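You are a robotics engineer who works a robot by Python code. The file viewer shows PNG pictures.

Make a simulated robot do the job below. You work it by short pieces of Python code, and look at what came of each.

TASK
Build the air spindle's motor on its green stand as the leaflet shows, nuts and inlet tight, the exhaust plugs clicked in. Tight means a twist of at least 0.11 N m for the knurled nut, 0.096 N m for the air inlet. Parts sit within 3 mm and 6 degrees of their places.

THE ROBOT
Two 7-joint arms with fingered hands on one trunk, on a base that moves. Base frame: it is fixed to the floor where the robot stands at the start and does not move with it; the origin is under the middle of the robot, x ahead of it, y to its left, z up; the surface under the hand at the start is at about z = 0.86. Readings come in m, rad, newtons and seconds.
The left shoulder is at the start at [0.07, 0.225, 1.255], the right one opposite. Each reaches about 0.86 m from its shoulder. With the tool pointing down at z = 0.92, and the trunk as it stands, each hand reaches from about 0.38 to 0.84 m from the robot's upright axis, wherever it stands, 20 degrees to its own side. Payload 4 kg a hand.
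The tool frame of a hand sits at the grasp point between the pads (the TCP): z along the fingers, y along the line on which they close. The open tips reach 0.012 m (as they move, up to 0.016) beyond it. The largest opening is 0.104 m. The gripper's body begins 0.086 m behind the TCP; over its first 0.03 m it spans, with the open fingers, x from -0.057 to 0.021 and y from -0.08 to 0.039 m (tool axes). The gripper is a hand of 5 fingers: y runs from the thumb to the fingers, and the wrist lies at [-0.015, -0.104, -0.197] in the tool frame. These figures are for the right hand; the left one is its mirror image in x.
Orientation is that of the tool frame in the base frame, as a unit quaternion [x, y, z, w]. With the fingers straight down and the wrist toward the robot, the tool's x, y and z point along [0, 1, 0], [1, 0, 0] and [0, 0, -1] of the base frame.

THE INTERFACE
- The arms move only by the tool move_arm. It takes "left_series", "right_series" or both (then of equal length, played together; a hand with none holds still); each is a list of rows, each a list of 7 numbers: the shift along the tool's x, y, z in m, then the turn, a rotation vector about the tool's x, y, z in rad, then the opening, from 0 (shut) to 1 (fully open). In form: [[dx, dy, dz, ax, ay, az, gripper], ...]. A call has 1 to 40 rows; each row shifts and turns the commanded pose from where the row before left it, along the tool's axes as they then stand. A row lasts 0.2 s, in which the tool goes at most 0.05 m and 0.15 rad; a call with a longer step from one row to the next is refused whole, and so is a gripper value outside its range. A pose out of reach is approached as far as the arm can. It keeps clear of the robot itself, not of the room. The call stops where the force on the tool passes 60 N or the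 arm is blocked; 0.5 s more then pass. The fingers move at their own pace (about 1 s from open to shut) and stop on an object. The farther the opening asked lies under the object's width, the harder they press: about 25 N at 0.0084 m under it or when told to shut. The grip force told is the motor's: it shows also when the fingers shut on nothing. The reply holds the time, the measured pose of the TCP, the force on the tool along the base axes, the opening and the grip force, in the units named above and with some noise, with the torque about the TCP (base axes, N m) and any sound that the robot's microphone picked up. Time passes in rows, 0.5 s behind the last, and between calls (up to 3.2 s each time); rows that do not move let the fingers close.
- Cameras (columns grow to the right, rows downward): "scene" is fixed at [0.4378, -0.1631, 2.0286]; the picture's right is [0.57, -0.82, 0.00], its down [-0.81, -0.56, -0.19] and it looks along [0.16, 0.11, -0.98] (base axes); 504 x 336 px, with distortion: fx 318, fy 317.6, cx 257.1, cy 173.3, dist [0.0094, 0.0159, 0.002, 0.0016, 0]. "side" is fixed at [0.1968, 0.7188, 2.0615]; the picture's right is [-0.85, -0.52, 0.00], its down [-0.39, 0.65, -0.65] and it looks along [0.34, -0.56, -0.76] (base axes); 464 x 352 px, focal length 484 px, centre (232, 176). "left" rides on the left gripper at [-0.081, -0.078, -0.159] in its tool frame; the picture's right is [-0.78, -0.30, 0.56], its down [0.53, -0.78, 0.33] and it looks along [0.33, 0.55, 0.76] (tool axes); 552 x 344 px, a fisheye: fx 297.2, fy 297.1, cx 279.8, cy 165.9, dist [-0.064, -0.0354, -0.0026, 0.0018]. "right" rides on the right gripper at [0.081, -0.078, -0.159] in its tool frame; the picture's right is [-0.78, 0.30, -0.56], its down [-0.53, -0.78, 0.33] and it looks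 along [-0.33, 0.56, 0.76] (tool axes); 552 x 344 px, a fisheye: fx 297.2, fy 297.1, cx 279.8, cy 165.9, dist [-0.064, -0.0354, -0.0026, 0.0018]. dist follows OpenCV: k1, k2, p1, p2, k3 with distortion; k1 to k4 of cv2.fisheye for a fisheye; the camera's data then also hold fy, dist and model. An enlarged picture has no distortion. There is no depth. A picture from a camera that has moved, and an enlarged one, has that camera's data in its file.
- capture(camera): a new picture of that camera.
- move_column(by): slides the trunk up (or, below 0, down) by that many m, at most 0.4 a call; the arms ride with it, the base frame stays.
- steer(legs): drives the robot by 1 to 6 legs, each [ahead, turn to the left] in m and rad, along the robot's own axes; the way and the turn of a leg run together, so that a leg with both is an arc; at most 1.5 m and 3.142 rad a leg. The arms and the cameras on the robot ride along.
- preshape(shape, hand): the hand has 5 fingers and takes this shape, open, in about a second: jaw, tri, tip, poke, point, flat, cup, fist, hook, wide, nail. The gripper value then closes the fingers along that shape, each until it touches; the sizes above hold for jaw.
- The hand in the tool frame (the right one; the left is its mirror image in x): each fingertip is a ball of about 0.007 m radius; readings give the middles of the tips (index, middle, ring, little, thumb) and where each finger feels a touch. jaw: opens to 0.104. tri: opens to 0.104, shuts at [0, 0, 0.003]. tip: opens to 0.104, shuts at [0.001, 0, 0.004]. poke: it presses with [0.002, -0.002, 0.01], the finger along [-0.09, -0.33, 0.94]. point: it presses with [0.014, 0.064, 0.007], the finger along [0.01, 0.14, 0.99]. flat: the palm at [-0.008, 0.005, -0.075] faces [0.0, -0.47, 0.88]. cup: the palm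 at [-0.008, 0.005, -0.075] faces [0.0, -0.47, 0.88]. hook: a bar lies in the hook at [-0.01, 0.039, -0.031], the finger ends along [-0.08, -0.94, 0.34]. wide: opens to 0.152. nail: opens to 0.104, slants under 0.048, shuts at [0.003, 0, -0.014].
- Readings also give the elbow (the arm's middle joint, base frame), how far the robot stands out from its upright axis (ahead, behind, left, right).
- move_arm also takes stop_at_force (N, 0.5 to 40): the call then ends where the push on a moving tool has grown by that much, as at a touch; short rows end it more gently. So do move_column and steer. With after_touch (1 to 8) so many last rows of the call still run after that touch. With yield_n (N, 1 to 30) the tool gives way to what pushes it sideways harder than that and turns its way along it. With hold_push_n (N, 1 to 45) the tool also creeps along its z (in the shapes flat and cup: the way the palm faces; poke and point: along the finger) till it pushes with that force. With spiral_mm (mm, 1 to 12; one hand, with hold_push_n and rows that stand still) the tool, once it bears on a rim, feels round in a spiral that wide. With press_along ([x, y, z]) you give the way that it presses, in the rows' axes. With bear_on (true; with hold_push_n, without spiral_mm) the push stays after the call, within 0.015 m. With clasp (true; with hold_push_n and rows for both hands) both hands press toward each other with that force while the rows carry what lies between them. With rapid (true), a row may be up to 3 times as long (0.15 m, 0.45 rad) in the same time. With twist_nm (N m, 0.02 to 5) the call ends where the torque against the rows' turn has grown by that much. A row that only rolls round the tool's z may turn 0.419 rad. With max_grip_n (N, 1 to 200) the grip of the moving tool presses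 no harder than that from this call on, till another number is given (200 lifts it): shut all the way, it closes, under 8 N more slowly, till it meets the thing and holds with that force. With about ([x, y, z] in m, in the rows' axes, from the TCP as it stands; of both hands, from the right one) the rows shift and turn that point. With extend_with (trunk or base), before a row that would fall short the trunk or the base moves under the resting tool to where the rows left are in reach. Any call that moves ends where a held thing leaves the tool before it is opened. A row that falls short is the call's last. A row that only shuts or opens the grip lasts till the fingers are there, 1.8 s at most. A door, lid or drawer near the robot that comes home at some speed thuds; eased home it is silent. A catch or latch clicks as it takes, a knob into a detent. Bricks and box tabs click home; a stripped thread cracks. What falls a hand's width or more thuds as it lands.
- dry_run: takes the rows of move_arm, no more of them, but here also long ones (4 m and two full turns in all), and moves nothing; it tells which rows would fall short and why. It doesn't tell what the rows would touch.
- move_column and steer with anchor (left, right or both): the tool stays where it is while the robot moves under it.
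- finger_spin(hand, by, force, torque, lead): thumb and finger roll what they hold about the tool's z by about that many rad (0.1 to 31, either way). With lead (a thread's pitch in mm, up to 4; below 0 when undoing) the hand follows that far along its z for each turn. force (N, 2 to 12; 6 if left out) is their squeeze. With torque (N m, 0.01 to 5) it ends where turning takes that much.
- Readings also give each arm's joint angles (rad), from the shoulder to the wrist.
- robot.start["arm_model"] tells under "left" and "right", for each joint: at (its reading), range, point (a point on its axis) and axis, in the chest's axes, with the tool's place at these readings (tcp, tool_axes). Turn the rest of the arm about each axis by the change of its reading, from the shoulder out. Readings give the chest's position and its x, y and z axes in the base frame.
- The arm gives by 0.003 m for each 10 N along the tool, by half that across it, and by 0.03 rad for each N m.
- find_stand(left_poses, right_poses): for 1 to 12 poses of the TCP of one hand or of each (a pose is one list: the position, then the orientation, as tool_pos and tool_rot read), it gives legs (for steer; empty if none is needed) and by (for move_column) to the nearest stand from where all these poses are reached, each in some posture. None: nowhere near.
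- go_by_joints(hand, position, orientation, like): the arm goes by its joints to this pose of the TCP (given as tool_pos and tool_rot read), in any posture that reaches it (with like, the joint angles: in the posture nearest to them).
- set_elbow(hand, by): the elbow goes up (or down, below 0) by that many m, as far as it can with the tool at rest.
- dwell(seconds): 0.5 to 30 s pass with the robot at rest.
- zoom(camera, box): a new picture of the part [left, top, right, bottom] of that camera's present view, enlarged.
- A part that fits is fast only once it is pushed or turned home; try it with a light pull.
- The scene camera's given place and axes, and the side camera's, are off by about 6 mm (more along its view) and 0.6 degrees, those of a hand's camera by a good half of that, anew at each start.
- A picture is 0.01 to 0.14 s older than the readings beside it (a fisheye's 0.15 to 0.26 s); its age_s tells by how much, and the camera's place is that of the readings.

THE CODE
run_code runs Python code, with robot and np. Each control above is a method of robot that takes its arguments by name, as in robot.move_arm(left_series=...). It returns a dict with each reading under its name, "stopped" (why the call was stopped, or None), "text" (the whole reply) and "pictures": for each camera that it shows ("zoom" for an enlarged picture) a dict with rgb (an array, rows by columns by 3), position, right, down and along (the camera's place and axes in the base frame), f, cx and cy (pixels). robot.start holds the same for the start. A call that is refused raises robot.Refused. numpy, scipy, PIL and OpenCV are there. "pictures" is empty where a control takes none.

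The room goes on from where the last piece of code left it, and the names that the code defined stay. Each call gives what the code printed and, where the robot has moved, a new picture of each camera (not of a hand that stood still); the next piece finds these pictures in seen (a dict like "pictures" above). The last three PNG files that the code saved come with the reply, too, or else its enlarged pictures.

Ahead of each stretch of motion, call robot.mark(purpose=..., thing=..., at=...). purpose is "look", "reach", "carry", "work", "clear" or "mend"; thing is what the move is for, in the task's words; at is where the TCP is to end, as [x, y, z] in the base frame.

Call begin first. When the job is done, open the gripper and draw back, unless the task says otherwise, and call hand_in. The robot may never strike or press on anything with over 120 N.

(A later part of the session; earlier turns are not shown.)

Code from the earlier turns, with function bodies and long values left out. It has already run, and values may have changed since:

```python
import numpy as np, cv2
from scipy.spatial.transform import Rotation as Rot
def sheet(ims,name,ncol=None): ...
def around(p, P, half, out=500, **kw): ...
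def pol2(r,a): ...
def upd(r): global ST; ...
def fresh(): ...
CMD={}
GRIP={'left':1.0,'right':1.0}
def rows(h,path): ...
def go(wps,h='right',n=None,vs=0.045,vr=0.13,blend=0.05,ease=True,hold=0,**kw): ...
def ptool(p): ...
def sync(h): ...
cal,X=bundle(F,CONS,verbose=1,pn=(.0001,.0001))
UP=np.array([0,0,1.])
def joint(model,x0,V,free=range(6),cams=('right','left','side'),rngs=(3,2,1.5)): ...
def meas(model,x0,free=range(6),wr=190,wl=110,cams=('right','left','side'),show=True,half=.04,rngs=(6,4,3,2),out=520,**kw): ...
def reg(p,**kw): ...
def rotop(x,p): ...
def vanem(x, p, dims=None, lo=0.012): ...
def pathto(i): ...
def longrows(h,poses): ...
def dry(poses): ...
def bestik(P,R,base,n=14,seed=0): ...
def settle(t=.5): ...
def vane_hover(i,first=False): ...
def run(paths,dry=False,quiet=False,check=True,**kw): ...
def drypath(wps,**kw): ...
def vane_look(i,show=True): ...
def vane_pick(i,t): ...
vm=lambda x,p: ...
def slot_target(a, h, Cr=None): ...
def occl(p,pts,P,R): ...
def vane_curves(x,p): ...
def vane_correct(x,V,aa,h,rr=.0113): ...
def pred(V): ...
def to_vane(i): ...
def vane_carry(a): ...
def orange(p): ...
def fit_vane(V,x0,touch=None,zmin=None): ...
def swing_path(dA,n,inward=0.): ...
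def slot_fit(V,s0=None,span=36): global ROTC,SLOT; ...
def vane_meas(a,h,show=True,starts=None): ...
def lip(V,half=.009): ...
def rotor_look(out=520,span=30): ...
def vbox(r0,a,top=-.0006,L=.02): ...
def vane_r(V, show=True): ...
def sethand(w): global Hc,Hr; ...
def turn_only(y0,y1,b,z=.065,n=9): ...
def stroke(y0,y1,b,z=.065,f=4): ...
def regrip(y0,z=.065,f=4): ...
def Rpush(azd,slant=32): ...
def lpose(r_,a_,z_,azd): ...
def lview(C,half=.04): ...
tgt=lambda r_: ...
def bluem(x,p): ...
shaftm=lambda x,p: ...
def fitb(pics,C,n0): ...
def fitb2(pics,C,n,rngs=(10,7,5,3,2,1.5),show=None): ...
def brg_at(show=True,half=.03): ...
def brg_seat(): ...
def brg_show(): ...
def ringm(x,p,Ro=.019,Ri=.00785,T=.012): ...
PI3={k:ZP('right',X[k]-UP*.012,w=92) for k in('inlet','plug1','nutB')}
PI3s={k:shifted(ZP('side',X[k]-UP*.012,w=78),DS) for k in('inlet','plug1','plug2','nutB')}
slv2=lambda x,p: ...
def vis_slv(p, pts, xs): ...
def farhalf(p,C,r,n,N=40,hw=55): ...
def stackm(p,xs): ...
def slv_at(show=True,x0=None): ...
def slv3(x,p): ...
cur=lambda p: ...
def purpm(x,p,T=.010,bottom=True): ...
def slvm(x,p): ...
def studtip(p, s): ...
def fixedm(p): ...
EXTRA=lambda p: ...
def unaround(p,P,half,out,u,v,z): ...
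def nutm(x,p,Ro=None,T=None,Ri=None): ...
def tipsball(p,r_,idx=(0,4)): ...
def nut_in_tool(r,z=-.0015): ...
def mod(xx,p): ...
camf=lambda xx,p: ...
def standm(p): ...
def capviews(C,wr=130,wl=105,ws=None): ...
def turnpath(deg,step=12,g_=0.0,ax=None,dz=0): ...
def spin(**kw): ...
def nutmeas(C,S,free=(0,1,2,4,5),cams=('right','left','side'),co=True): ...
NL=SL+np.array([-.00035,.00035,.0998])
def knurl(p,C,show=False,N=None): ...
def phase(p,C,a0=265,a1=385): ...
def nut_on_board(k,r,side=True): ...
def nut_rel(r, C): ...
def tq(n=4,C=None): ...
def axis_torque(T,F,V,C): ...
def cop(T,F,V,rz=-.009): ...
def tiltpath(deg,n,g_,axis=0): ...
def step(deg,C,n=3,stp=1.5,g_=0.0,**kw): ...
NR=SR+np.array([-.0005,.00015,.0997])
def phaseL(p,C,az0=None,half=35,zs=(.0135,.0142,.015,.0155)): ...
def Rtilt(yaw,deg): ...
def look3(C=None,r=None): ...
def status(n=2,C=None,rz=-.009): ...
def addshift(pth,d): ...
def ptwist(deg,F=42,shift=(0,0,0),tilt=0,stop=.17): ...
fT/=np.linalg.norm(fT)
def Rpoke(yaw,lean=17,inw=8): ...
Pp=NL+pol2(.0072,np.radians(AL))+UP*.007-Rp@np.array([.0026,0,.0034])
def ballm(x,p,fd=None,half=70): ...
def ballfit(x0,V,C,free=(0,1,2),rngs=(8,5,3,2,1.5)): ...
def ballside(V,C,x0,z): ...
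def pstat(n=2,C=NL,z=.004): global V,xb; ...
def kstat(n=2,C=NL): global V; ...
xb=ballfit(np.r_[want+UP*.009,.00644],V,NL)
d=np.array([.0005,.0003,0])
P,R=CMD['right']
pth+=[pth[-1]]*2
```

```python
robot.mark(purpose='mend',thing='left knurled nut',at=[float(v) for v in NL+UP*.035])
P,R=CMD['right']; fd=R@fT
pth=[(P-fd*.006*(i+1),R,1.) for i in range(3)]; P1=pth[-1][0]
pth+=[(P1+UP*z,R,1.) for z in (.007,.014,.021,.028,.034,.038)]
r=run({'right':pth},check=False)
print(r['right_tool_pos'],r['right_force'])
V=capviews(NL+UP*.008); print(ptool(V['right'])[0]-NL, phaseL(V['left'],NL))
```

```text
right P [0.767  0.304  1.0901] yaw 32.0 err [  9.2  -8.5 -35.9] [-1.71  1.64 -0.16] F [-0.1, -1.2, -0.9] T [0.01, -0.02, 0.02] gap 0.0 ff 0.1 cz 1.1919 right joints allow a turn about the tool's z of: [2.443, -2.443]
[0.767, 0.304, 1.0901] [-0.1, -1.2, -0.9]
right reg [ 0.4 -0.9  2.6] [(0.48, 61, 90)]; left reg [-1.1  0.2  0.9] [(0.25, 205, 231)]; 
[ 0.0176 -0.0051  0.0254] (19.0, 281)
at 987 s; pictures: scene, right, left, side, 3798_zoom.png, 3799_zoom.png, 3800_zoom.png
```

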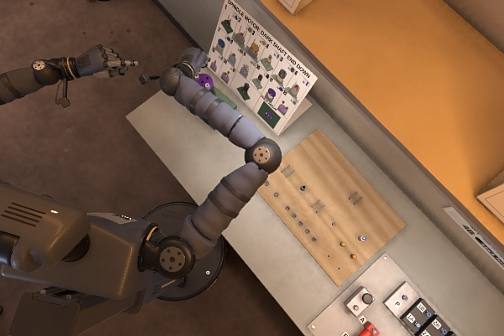

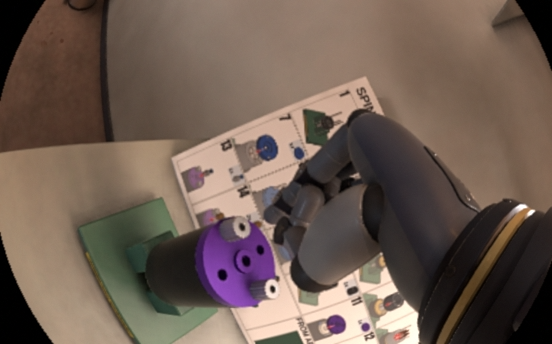

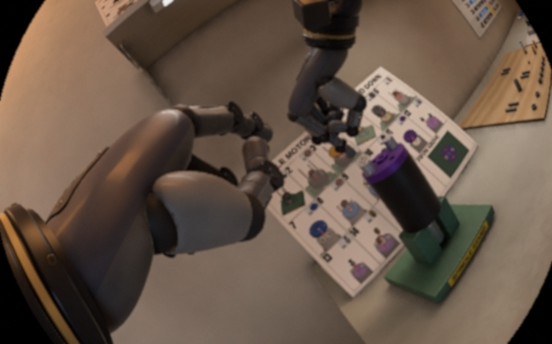

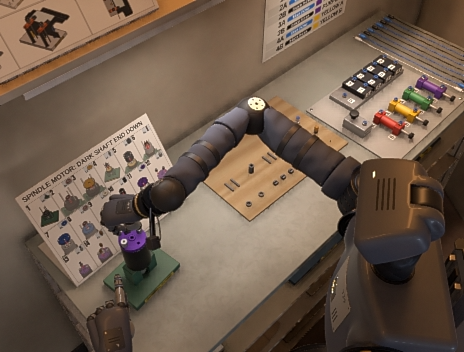

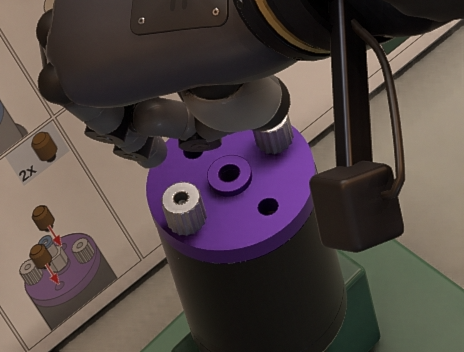

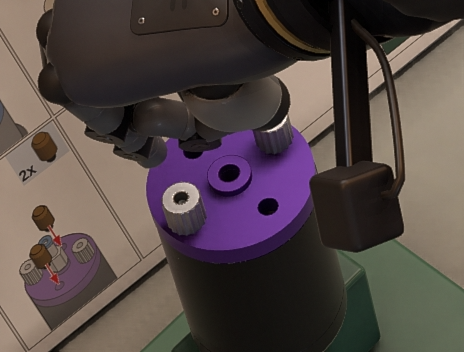

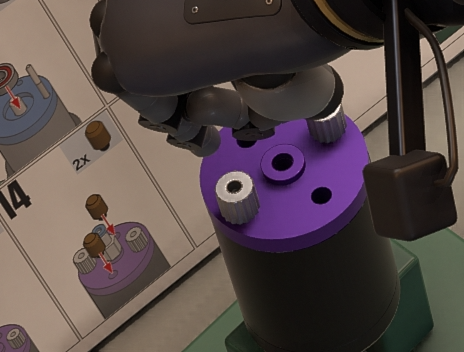

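```python
sync('right'); print(CMD['right'][0])
Rt=Rtilt(60,-3.0); Pt=NL-Rt@np.array([.0005,-.0014,.0165])
robot.mark(purpose='reach',thing='left knurled nut',at=[float(v) for v in Pt])
r=go([(Pt+UP*.016,Rt,1.)],vs=.01,vr=.12)
r=upd(robot.preshape(shape='tip',hand='right')); GRIP['right']=1.0
g=0.047; P,R=CMD['right']
pth=[(P,R,gg) for gg in (.75,.5,.25,g)]+[(P-UP*z,R,g) for z in (.003,.007,.011,.014,.016,.016,.016,.016)]
r=run({'right':pth},check=False)
it,V=look3(NL); print(r['right_fingertips'])
```

```text
[0.7685 0.3041 1.0875]
right P [0.7509 0.3082 1.0985] yaw 60.0 err [-1.2 -0.4  1.2] [-0.18 -0.1  -0.02] F [-0.3, -0.5, 0.6] T [0.0, -0.02, 0.0] gap 0.0 ff 0.0 cz 1.1915 right joints allow a turn about the tool's z of: [2.618, -1.571]
right P [0.7506 0.3081 1.0818] yaw 59.8 err [-1.5 -0.5  0.5] [ 0.02 -0.26 -0.16] F [-0.6, -0.5, -0.8] T [0.0, 0.01, -0.01] gap 0.0055 ff 0.0 cz 1.1915 right_mean force: [0.16, -0.06, 0.29] right joints allow a turn about the tool's z of: [2.793, -1.745]
right reg [-0.5  1.8  1.4] [(0.22, 211, 240)]; left reg [-1.  -0.1  0.8] [(0.24, 205, 234)]; 
[-1.456   0.8208 16.0246] (18.9, 300) yaw 59.9
[[0.0008, 0.0088, 0.0047], [-0.0094, -0.004, -0.0469], [-0.0251, -0.0072, -0.0551], [-0.0374, -0.0083, -0.062], [-0.0002, -0.0105, 0.0028]]
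at 994 s; pictures: scene, right, side, a.png
```

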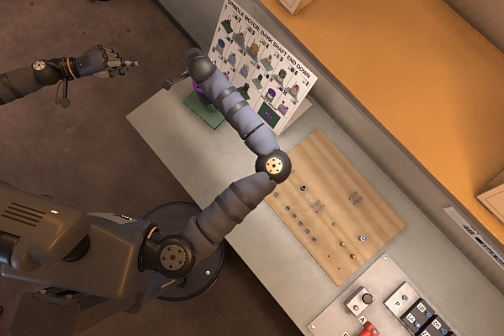

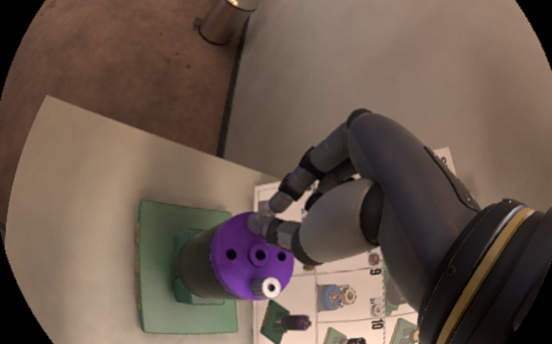

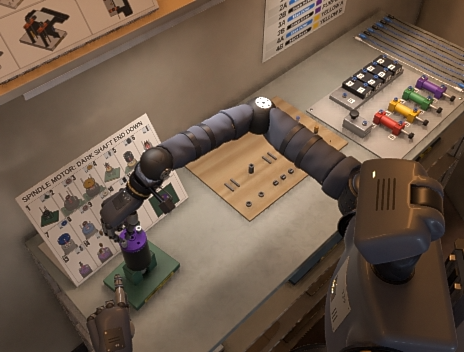

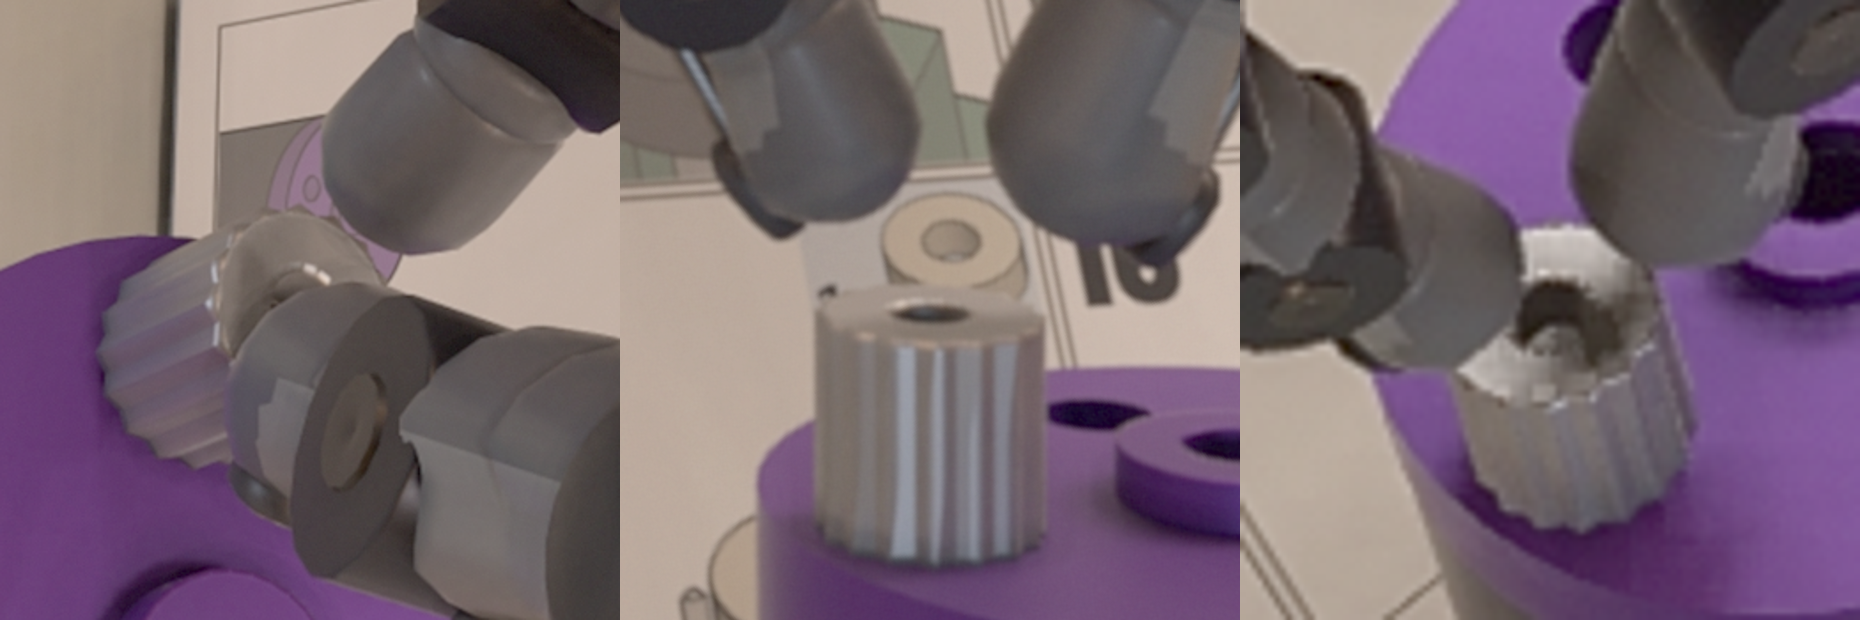

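```python
P,R=CMD['right']; d=R@np.array([it[0]-.0005,it[1]+.0012,0])*.9-UP*.003
pth=addshift([(P,R,g)]*3,d); pth+=[pth[-1]]*3
r=run({'right':pth},check=False)
it,V=look3(NL); print(r['right_fingertips'])
```

```text
right P [0.7534 0.3085 1.0798] yaw 59.8 err [-1.1 -0.8  1.4] [ 0.02 -0.26 -0.16] F [-0.7, -0.4, 0.9] T [0.01, 0.02, 0.02] gap 0.0055 ff 0.1 cz 1.1915 right_mean force: [0.01, 0.11, 0.03] right joints allow a turn about the tool's z of: [2.618, -1.745]
right reg [-1.4 -0.6  1. ] [(0.24, 212, 243)]; left reg [-1.  -0.1  0.9] [(0.25, 201, 229)]; 
[ 0.0063 -0.8292 13.3787] (18.9, 266) yaw 59.9
[[0.0008, 0.0088, 0.0047], [-0.0094, -0.004, -0.0469], [-0.0251, -0.0072, -0.0551], [-0.0374, -0.0083, -0.062], [-0.0002, -0.0105, 0.0028]]
at 996 s; pictures: scene, side, a.png
```

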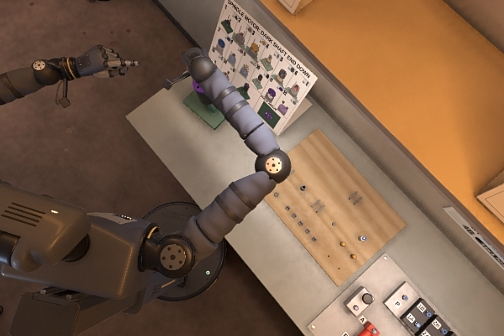

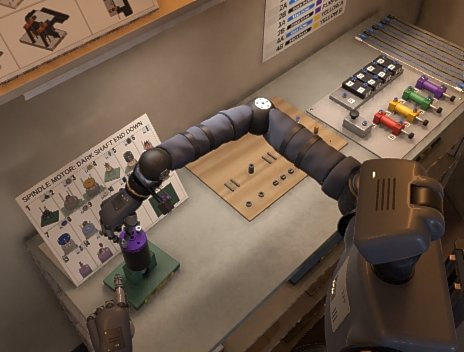

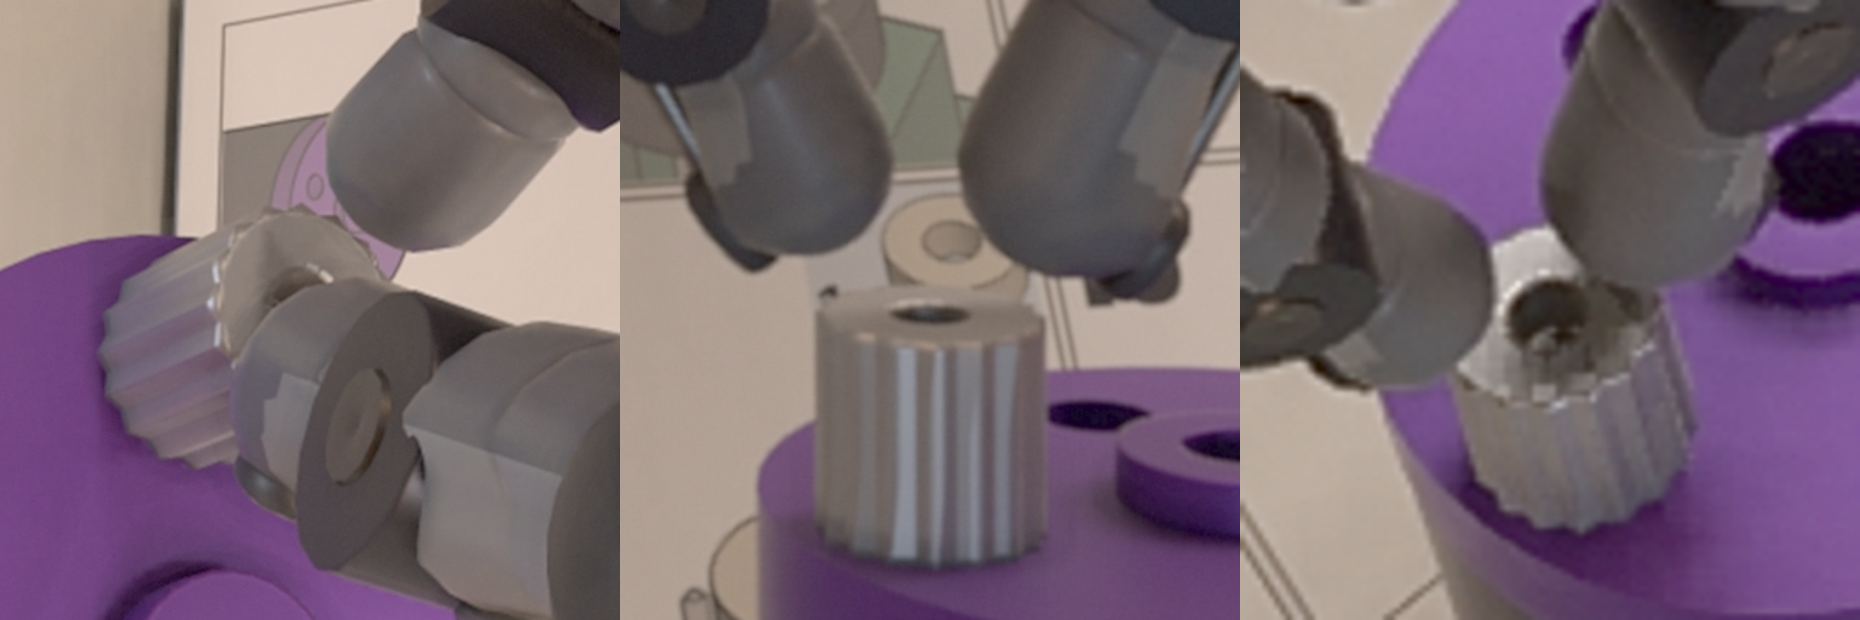

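```python
robot.mark(purpose='work',thing='left knurled nut',at=[float(v) for v in NL+UP*.007])
P,R=CMD['right']; d=R@np.array([-.0003,.0003,0])
pth=[(P+d*min(1,(i+1)/2)-UP*.0009*(i+1),R,g) for i in range(8)]
r=run({'right':pth},stop_at_force=3,check=False)
P,R=CMD['right']
r=run({'right':[(P,R,g)]*7},hold_push_n=12,bear_on=True,check=False)
if r['right_touch'][0] and r['right_touch'][4]:
    P,R=CMD['right']
    r=run({'right':addshift([(P,R,g)]*6,[0,-.002,0])},hold_push_n=28,bear_on=True,check=False)
it,V,F1=status(2,NL)
```

```text
right P [0.7535 0.3094 1.0756] yaw 59.8 err [0. 0. 0.] [ 0.02 -0.26 -0.16] F [-0.4, -0.3, 0.8] T [-0.01, -0.01, -0.06] gap 0.0066 ff 0.0 cz 1.1915 right_touch: [-, -, -, -, [-0.0005, -0.0095, 0.0101]] right joints allow a turn about the tool's z of: [2.618, -1.745] stopped in row 7 (right hand): the force on the tool changed by as much as was asked; the commanded pose now lies on the row's line, as far along as the tool got
right P [0.7524 0.3093 1.0734] yaw 59.7 err [0. 0. 0.] [ 0.24 -0.32 -0.27] F [-2.2, -1.5, 11.8] T [-0.08, 0.03, -0.01] gap 0.0042 ff 2.8 cz 1.1904 right_mean force: [-0.86, -1.54, 9.7] right_still pressing with: 12 right_touch: [[0.0007, 0.0053, 0.0089], -, -, -, [0.0, -0.0063, 0.0097]] right joints allow a turn about the tool's z of: [2.793, -1.745]
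right P [0.7513 0.3075 1.074 ] yaw 59.7 err [0. 0. 0.] [0. 0. 0.] F [-2.0, -2.9, 26.1] T [-0.12, 0.1, 0.0] gap 0.0038 ff 0.5 cz 1.1909 right_still pressing with: 28 right_touch: [[0.0012, 0.0065, 0.0089], -, -, -, [-0.0019, -0.0065, 0.0086]] right joints allow a turn about the tool's z of: [2.793, -1.745]
Tz [ 0.   -0.01] mean [-0.07   0.035 -0.005] F [-2.4 -3.  27.4] tips [0.0011, 0.0068, 0.003] [-0.0007, -0.0064, 0.001] ff 3.3 [[0.0006, 0.006, 0.0088], None, None, None, [-0.0012, -0.0063, 0.008]]
right reg [-2.1  0.4  0.1] [(0.29, 207, 238)]; left reg [-1.   1.5  0.7] [(0.26, 205, 233)]; 
[-0.4445  0.037   7.8826] (18.2, 273) yaw 59.9
cop-nut [ 0.1 -2.3] Ft [  0.4  -1.7 -27.6] axis T -0.003
at 1002 s; pictures: scene, right, left, side, a.png
```

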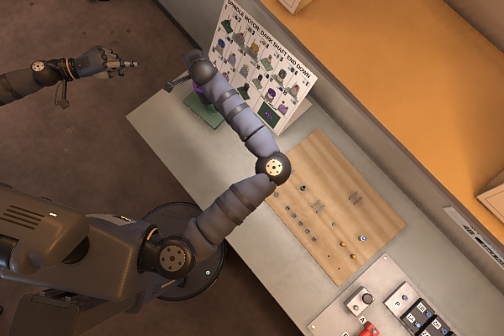

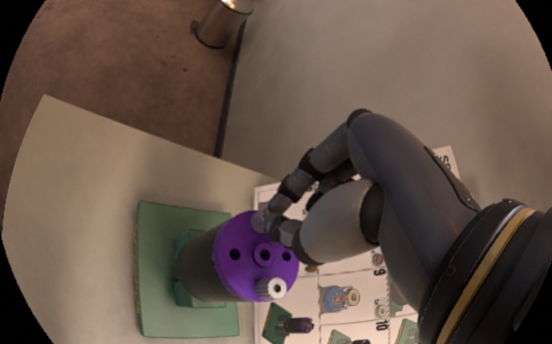

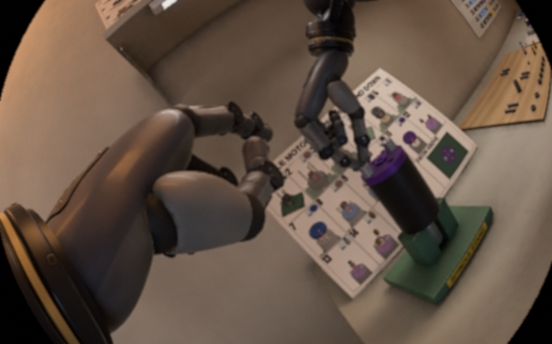

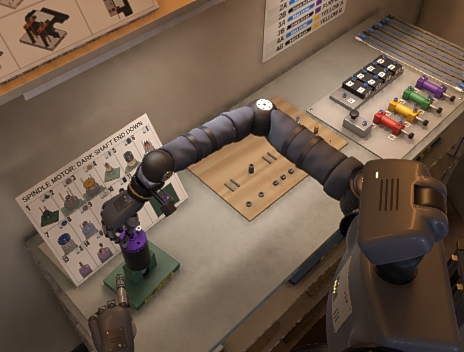

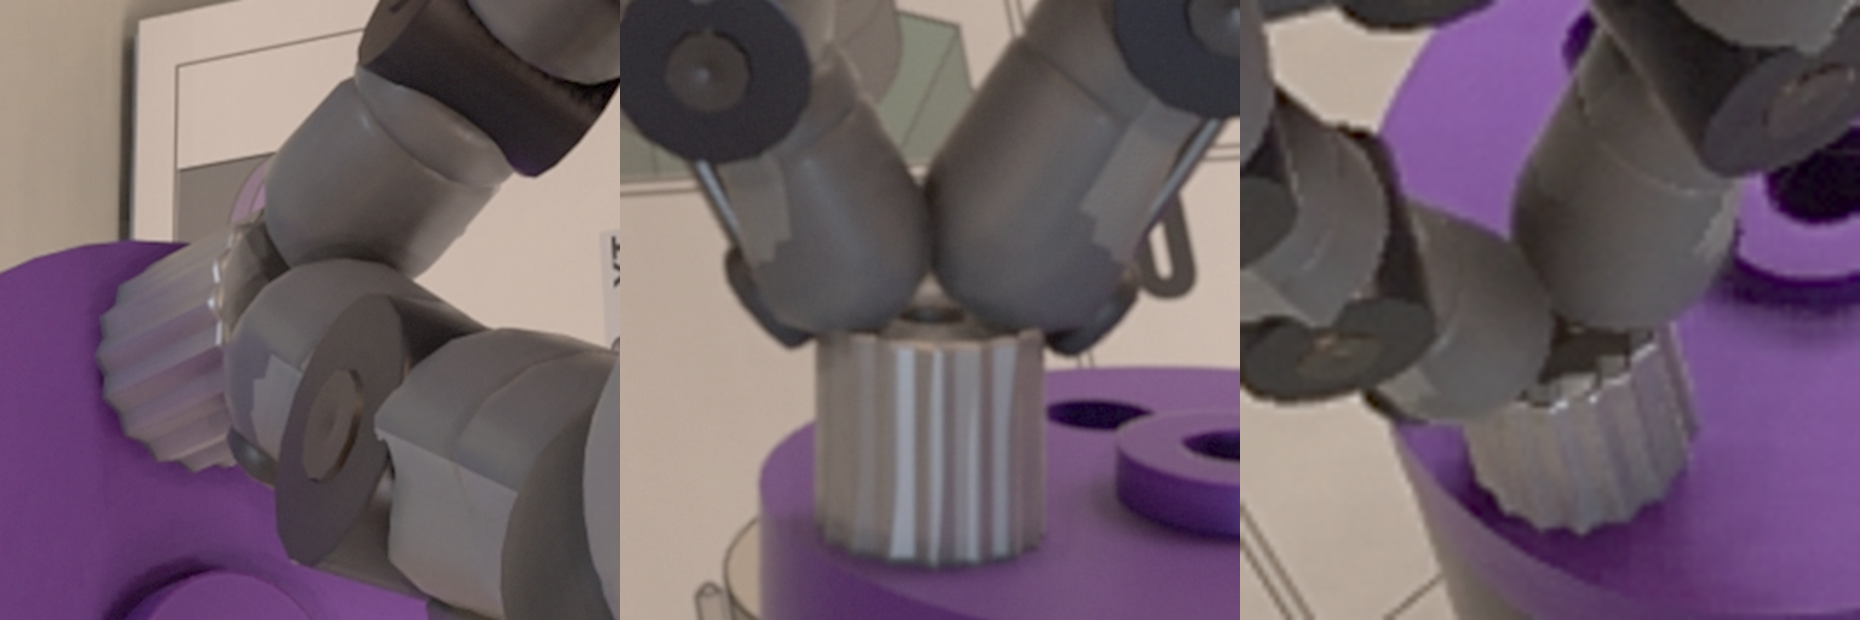

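```python
pth=addshift(tiltpath(0.5,4,g),[-.0012,-.0032,0]); pth+= [pth[-1]]*3
r=run({'right':pth},hold_push_n=45,bear_on=True,check=False)
it,V,F1=status(3,NL)
```

```text
right P [0.7501 0.3062 1.0735] yaw 59.7 err [0. 0. 0.] [0. 0. 0.] F [0.7, -2.9, 43.6] T [0.09, -0.06, 0.01] gap 0.0071 ff 6.7 cz 1.191 right_mean force: [0.66, -2.3, 44.01] right_still pressing with: 45 right_touch: [[0.0001, 0.008, 0.0086], -, -, -, [-0.0015, -0.0064, 0.0082]] right joints allow a turn about the tool's z of: [2.793, -1.745]
Tz [-0.04 -0.01 -0.06] mean [ 0.073 -0.027 -0.037] F [ 0.9 -2.5 44.6] tips [0.0015, 0.0077, 0.0031] [-0.0009, -0.005, 0.0007] ff 5.1 [[0.0007, 0.0062, 0.0087], None, None, None, [-0.0012, -0.0061, 0.0081]]
right reg [-1.7  0.4  1.1] [(0.27, 201, 237)]; left reg [-1.4  0.8  2. ] [(0.29, 206, 238)]; 
[-0.622   0.8948  7.5407] (18.0, 252) yaw 59.7
cop-nut [1.4 0.4] Ft [ -2.5   2.3 -44.5] axis T -0.032
at 1006 s; pictures: scene, side, a.png
```

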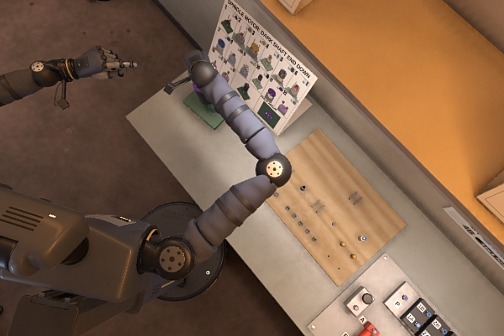

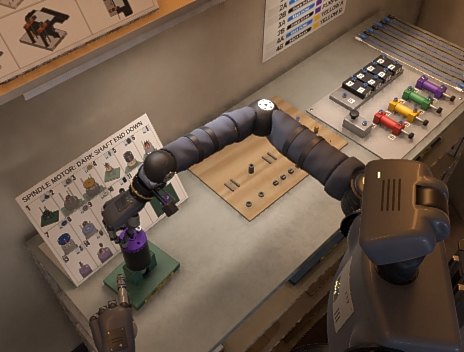

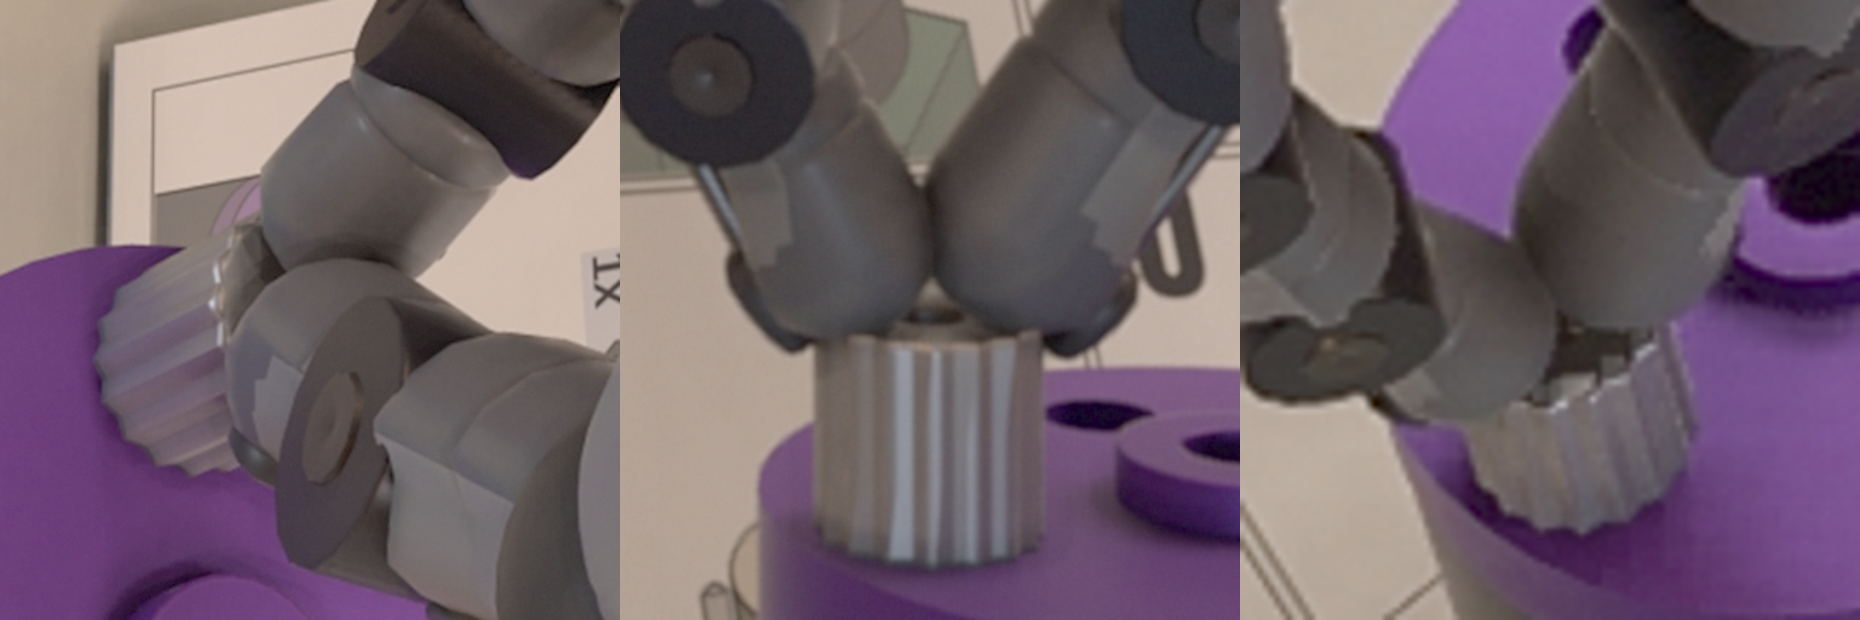

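```python
P,R=CMD['right']
pth=[(P,R@Rot.from_euler('z',a,degrees=True).as_matrix(),g) for a in (16,32)]
print(np.round(rows('right',pth),4))
r=run({'right':pth},hold_push_n=45,bear_on=True,check=False)
it,V,F1=status(3,NL)
```

```text
[[ 0.      0.      0.      0.     -0.      0.2793  0.047 ]
 [ 0.      0.      0.      0.      0.      0.2793  0.047 ]]
right P [0.7503 0.3101 1.0724] yaw 28.3 err [0. 0. 0.] [0. 0. 0.] F [-1.8, 1.9, 44.4] T [-0.07, -0.08, 0.16] gap 0.0068 ff 5.1 cz 1.1909 right_still pressing with: 45 right_touch: [[0.0, 0.0071, 0.0086], -, -, -, [-0.0065, -0.007, 0.0075]] right joints allow a turn about the tool's z of: [2.269, -2.269]
Tz [0.11 0.14 0.12] mean [-0.013 -0.093  0.123] F [-0.4  3.8 43.8] tips [0.0021, 0.006, 0.0034] [-0.0053, -0.0053, 0.0011] ff 5.1 [[0.0003, 0.0069, 0.009], None, None, None, [-0.006, -0.0075, 0.0082]]
right reg [-2.3  1.7  0.3] [(0.26, 180, 208)]; left reg [-2.5 -0.1  2.1] [(0.32, 206, 236)]; 
[-3.1336  0.0721  7.354 ] (17.0, 262) yaw 28.3
cop-nut [0.9 0.6] Ft [  4.9   5.  -43.4] axis T 0.117
at 1008 s; pictures: scene, right, side, a.png
```

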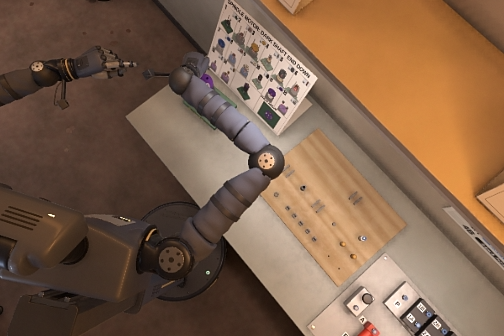

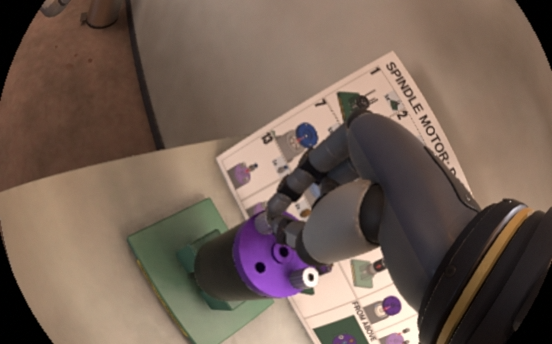

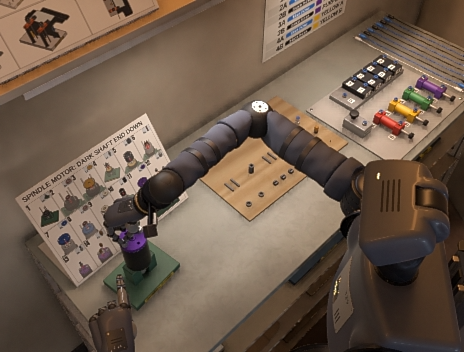

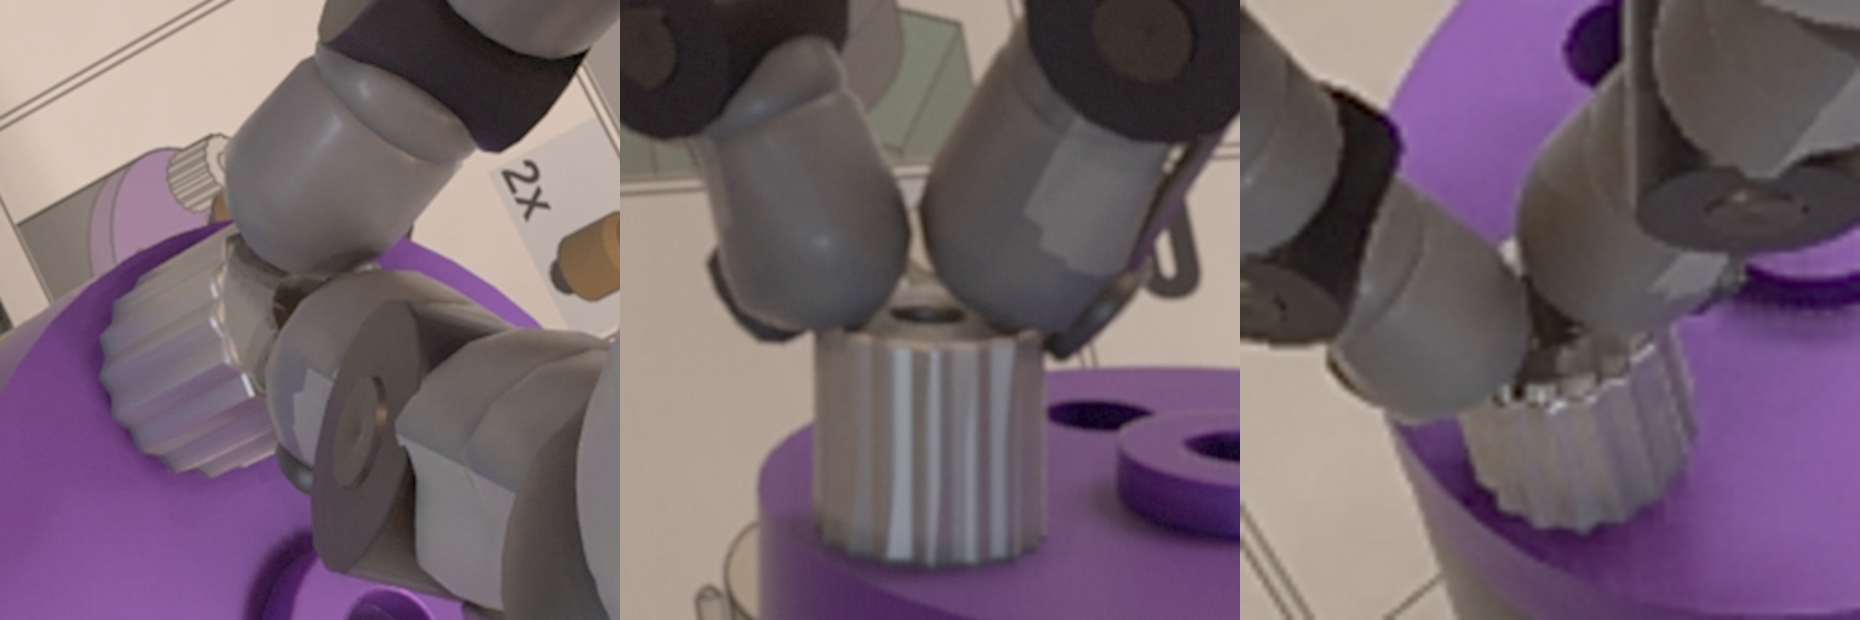

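```python
T1,F1=tq(4); print('axis T',axis_torque(T1,F1,V,NL))
g=0.085
P,R=CMD['right']
pth=[(P,R@Rot.from_euler('z',6,degrees=True).as_matrix(),g)]
r=run({'right':pth},hold_push_n=45,bear_on=True,check=False)
it,V,F1=status(3,NL)
```

```text
Tz [0.12 0.08 0.13 0.1 ] mean [ 0.008 -0.105  0.108] F [ 0.2  4.1 44. ] tips [0.0021, 0.006, 0.0034] [-0.0057, -0.0063, 0.0007] ff 2.3 [[0.0014, 0.0065, 0.0084], None, None, None, [-0.0058, -0.0071, 0.0082]]
axis T 0.09888927619368827
right P [0.7497 0.3102 1.073 ] yaw 22.5 err [0. 0. 0.] [-0.28 -0.15  0.26] F [0.0, 5.6, 43.9] T [-0.04, -0.03, 0.15] gap 0.0102 ff 0.0 cz 1.1909 right_still pressing with: 45 right_touch: [[0.0002, 0.0066, 0.0091], -, -, -, [-0.0066, -0.0072, 0.0073]] right joints allow a turn about the tool's z of: [2.094, -2.443]
Tz [0.21 0.08 0.1 ] mean [-0.01  -0.083  0.13 ] F [ 0.7  3.5 44.6] tips [0.0013, 0.0078, 0.0014] [-0.005, -0.0065, -0.0005] ff 6.2 [[-0.0001, 0.0071, 0.0095], None, None, None, [-0.0048, -0.0068, 0.0081]]
right reg [-3.1 -0.1  0.1] [(0.26, 175, 187)]; left reg [-2.9 -0.9  2.3] [(0.33, 205, 242)]; 
[-1.6459  0.8681  6.7601] (11.2, 191) yaw 22.3
cop-nut [-0.2 -0.3] Ft [  4.6   5.4 -44.1] axis T 0.123
at 1012 s; pictures: scene, right, side, a.png
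```

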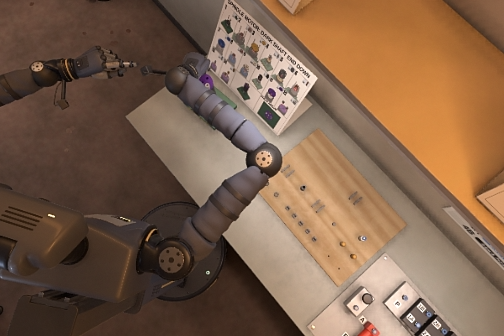

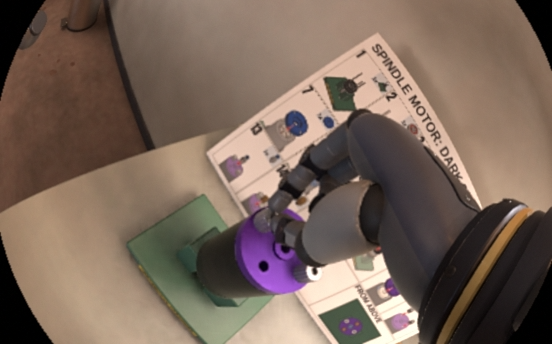

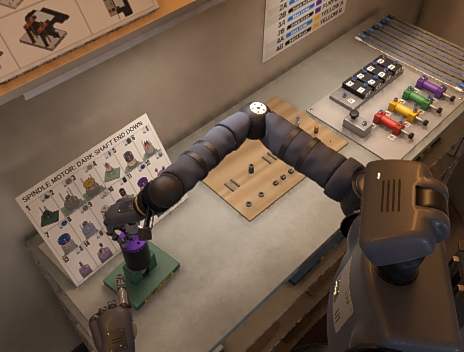

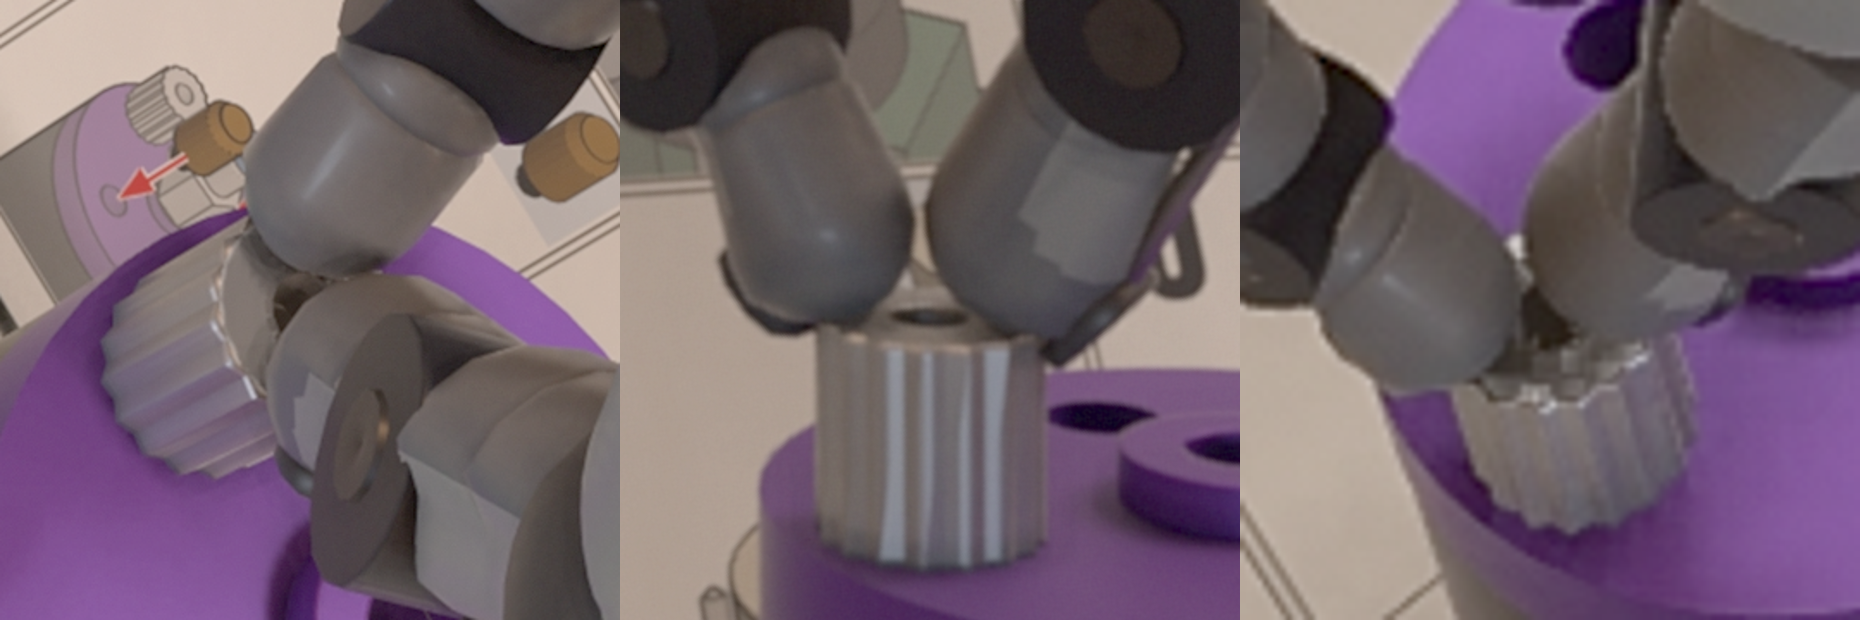

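```python
robot.mark(purpose='clear',thing='left knurled nut',at=[float(v) for v in NL+UP*.03])
P,R=CMD['right']
pth=[(P+UP*z,R,g) for z in (.006,.013,.020,.027,.034,.041,.048)]
r=run({'right':pth},check=False)
it,V=look3(NL); print(phaseL(V['left'],NR))
```

```text
right P [0.7552 0.3055 1.0834] yaw 21.8 err [0. 0. 0.] [0. 0. 0.] F [0.2, -0.6, 0.1] T [0.02, -0.02, 0.0] gap 0.0081 ff 0.1 cz 1.1894 right joints allow a turn about the tool's z of: [1.92, -2.269] stopped in row 7 (right hand): the held thing left the tool; the commanded pose is now the measured one
right reg [-2.2  0.7  1.8] [(0.18, 175, 191)]; left reg [-2.2 -1.2  1.1] [(0.3, 200, 233)]; 
[ 1.9135 -2.138  18.1143] (11.8, 202) yaw 22.0
(19.1, 471)
at 1014 s; pictures: scene, right, left, side, a.png
```

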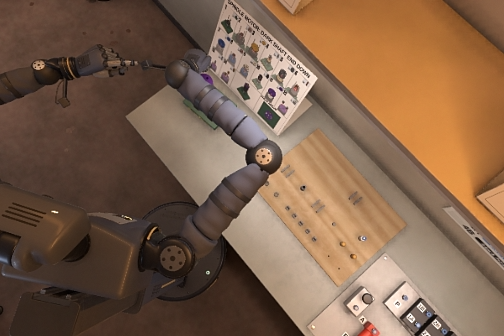

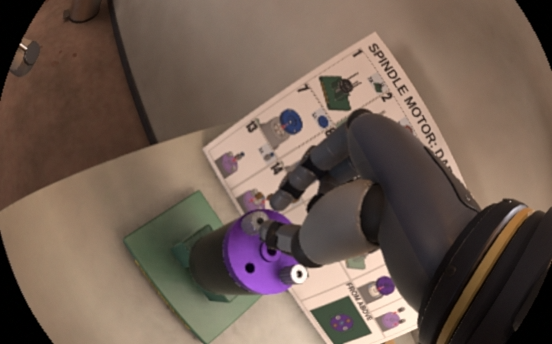

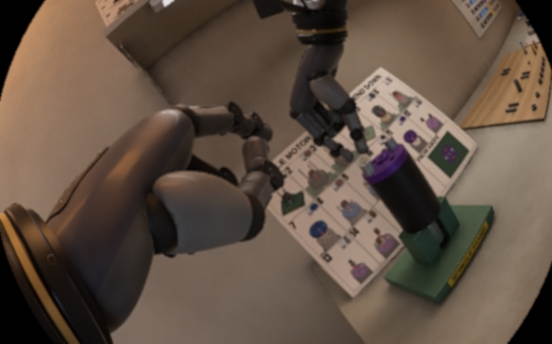

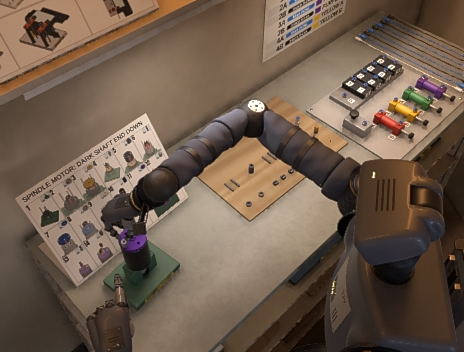

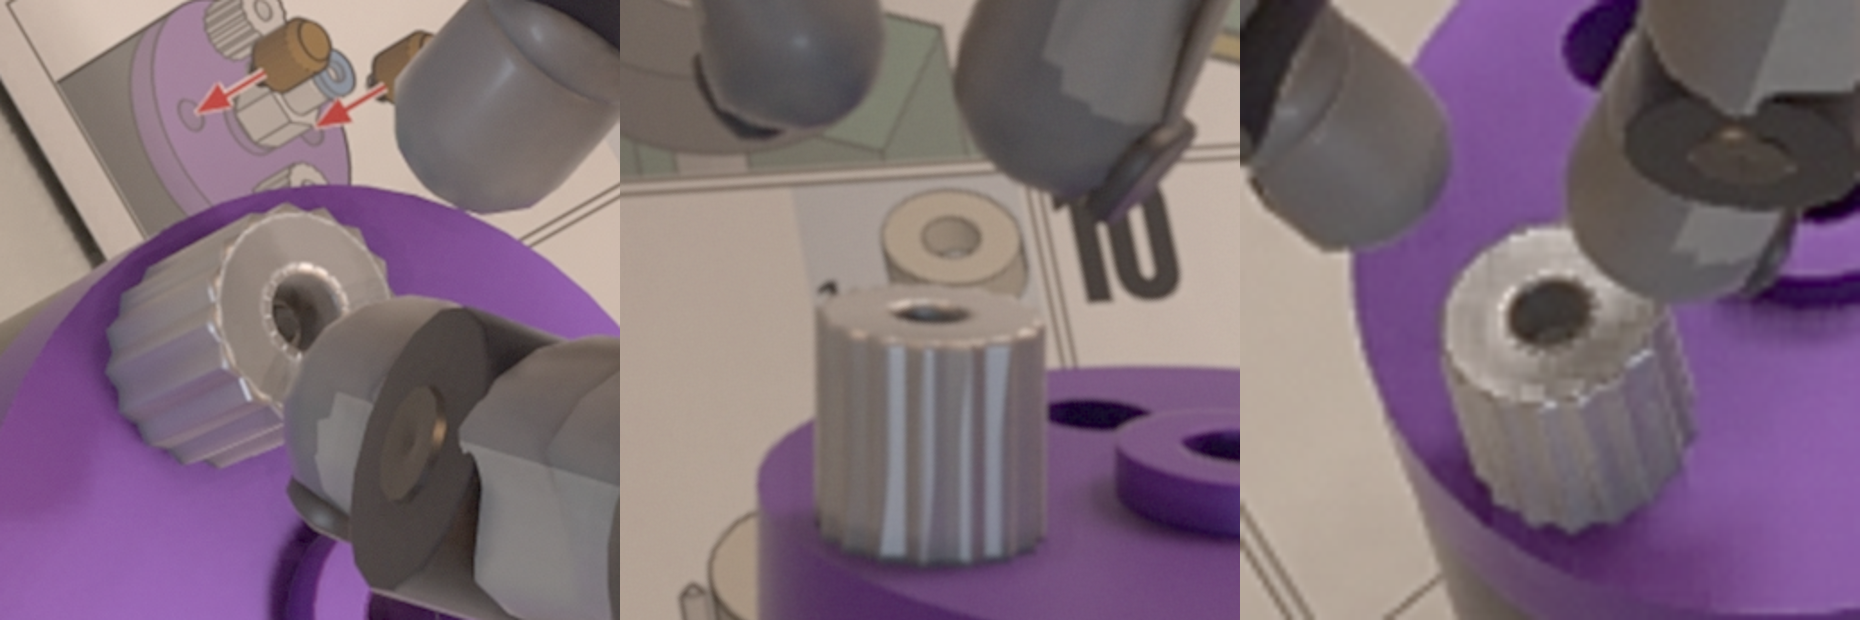

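```python
print(PI3.keys(), X['inlet'], X['plug1'], X['plug2'])
sheet([around(PI3['inlet'],X['inlet'][:3]-UP*.018,.035,800,gam=.6),around(PI3['plug1'],X['plug1'][:3]-UP*.012,.035,800,gam=.6)],'a.png')
sheet([around(PI3s['inlet'],X['inlet'][:3]-UP*.018,.035,800,gam=.6),around(PI3s['plug1'],X['plug1'][:3]-UP*.012,.035,800,gam=.6)],'b.png')
fresh()
z=robot.zoom(camera='left',box=[320,205,420,285])['pictures']['zoom']
from PIL import Image
Image.fromarray(np.asarray(z['rgb'])).resize((1200,int(1200*z['rgb'].shape[0]/z['rgb'].shape[1])),Image.LANCZOS).save('c.png')
print(PI3['inlet']['position'],PI3s['inlet']['position'])
```

```text
dict_keys(['inlet', 'plug1', 'nutB']) [ 0.6492 -0.4653  0.9135] [ 0.5933 -0.4199  0.8995] [ 0.579  -0.4729  0.8995]
[ 0.568  -0.3323  1.1233] [0.1961 0.7192 2.0626]
at 1014 s; pictures: a.png, b.png, c.png
```

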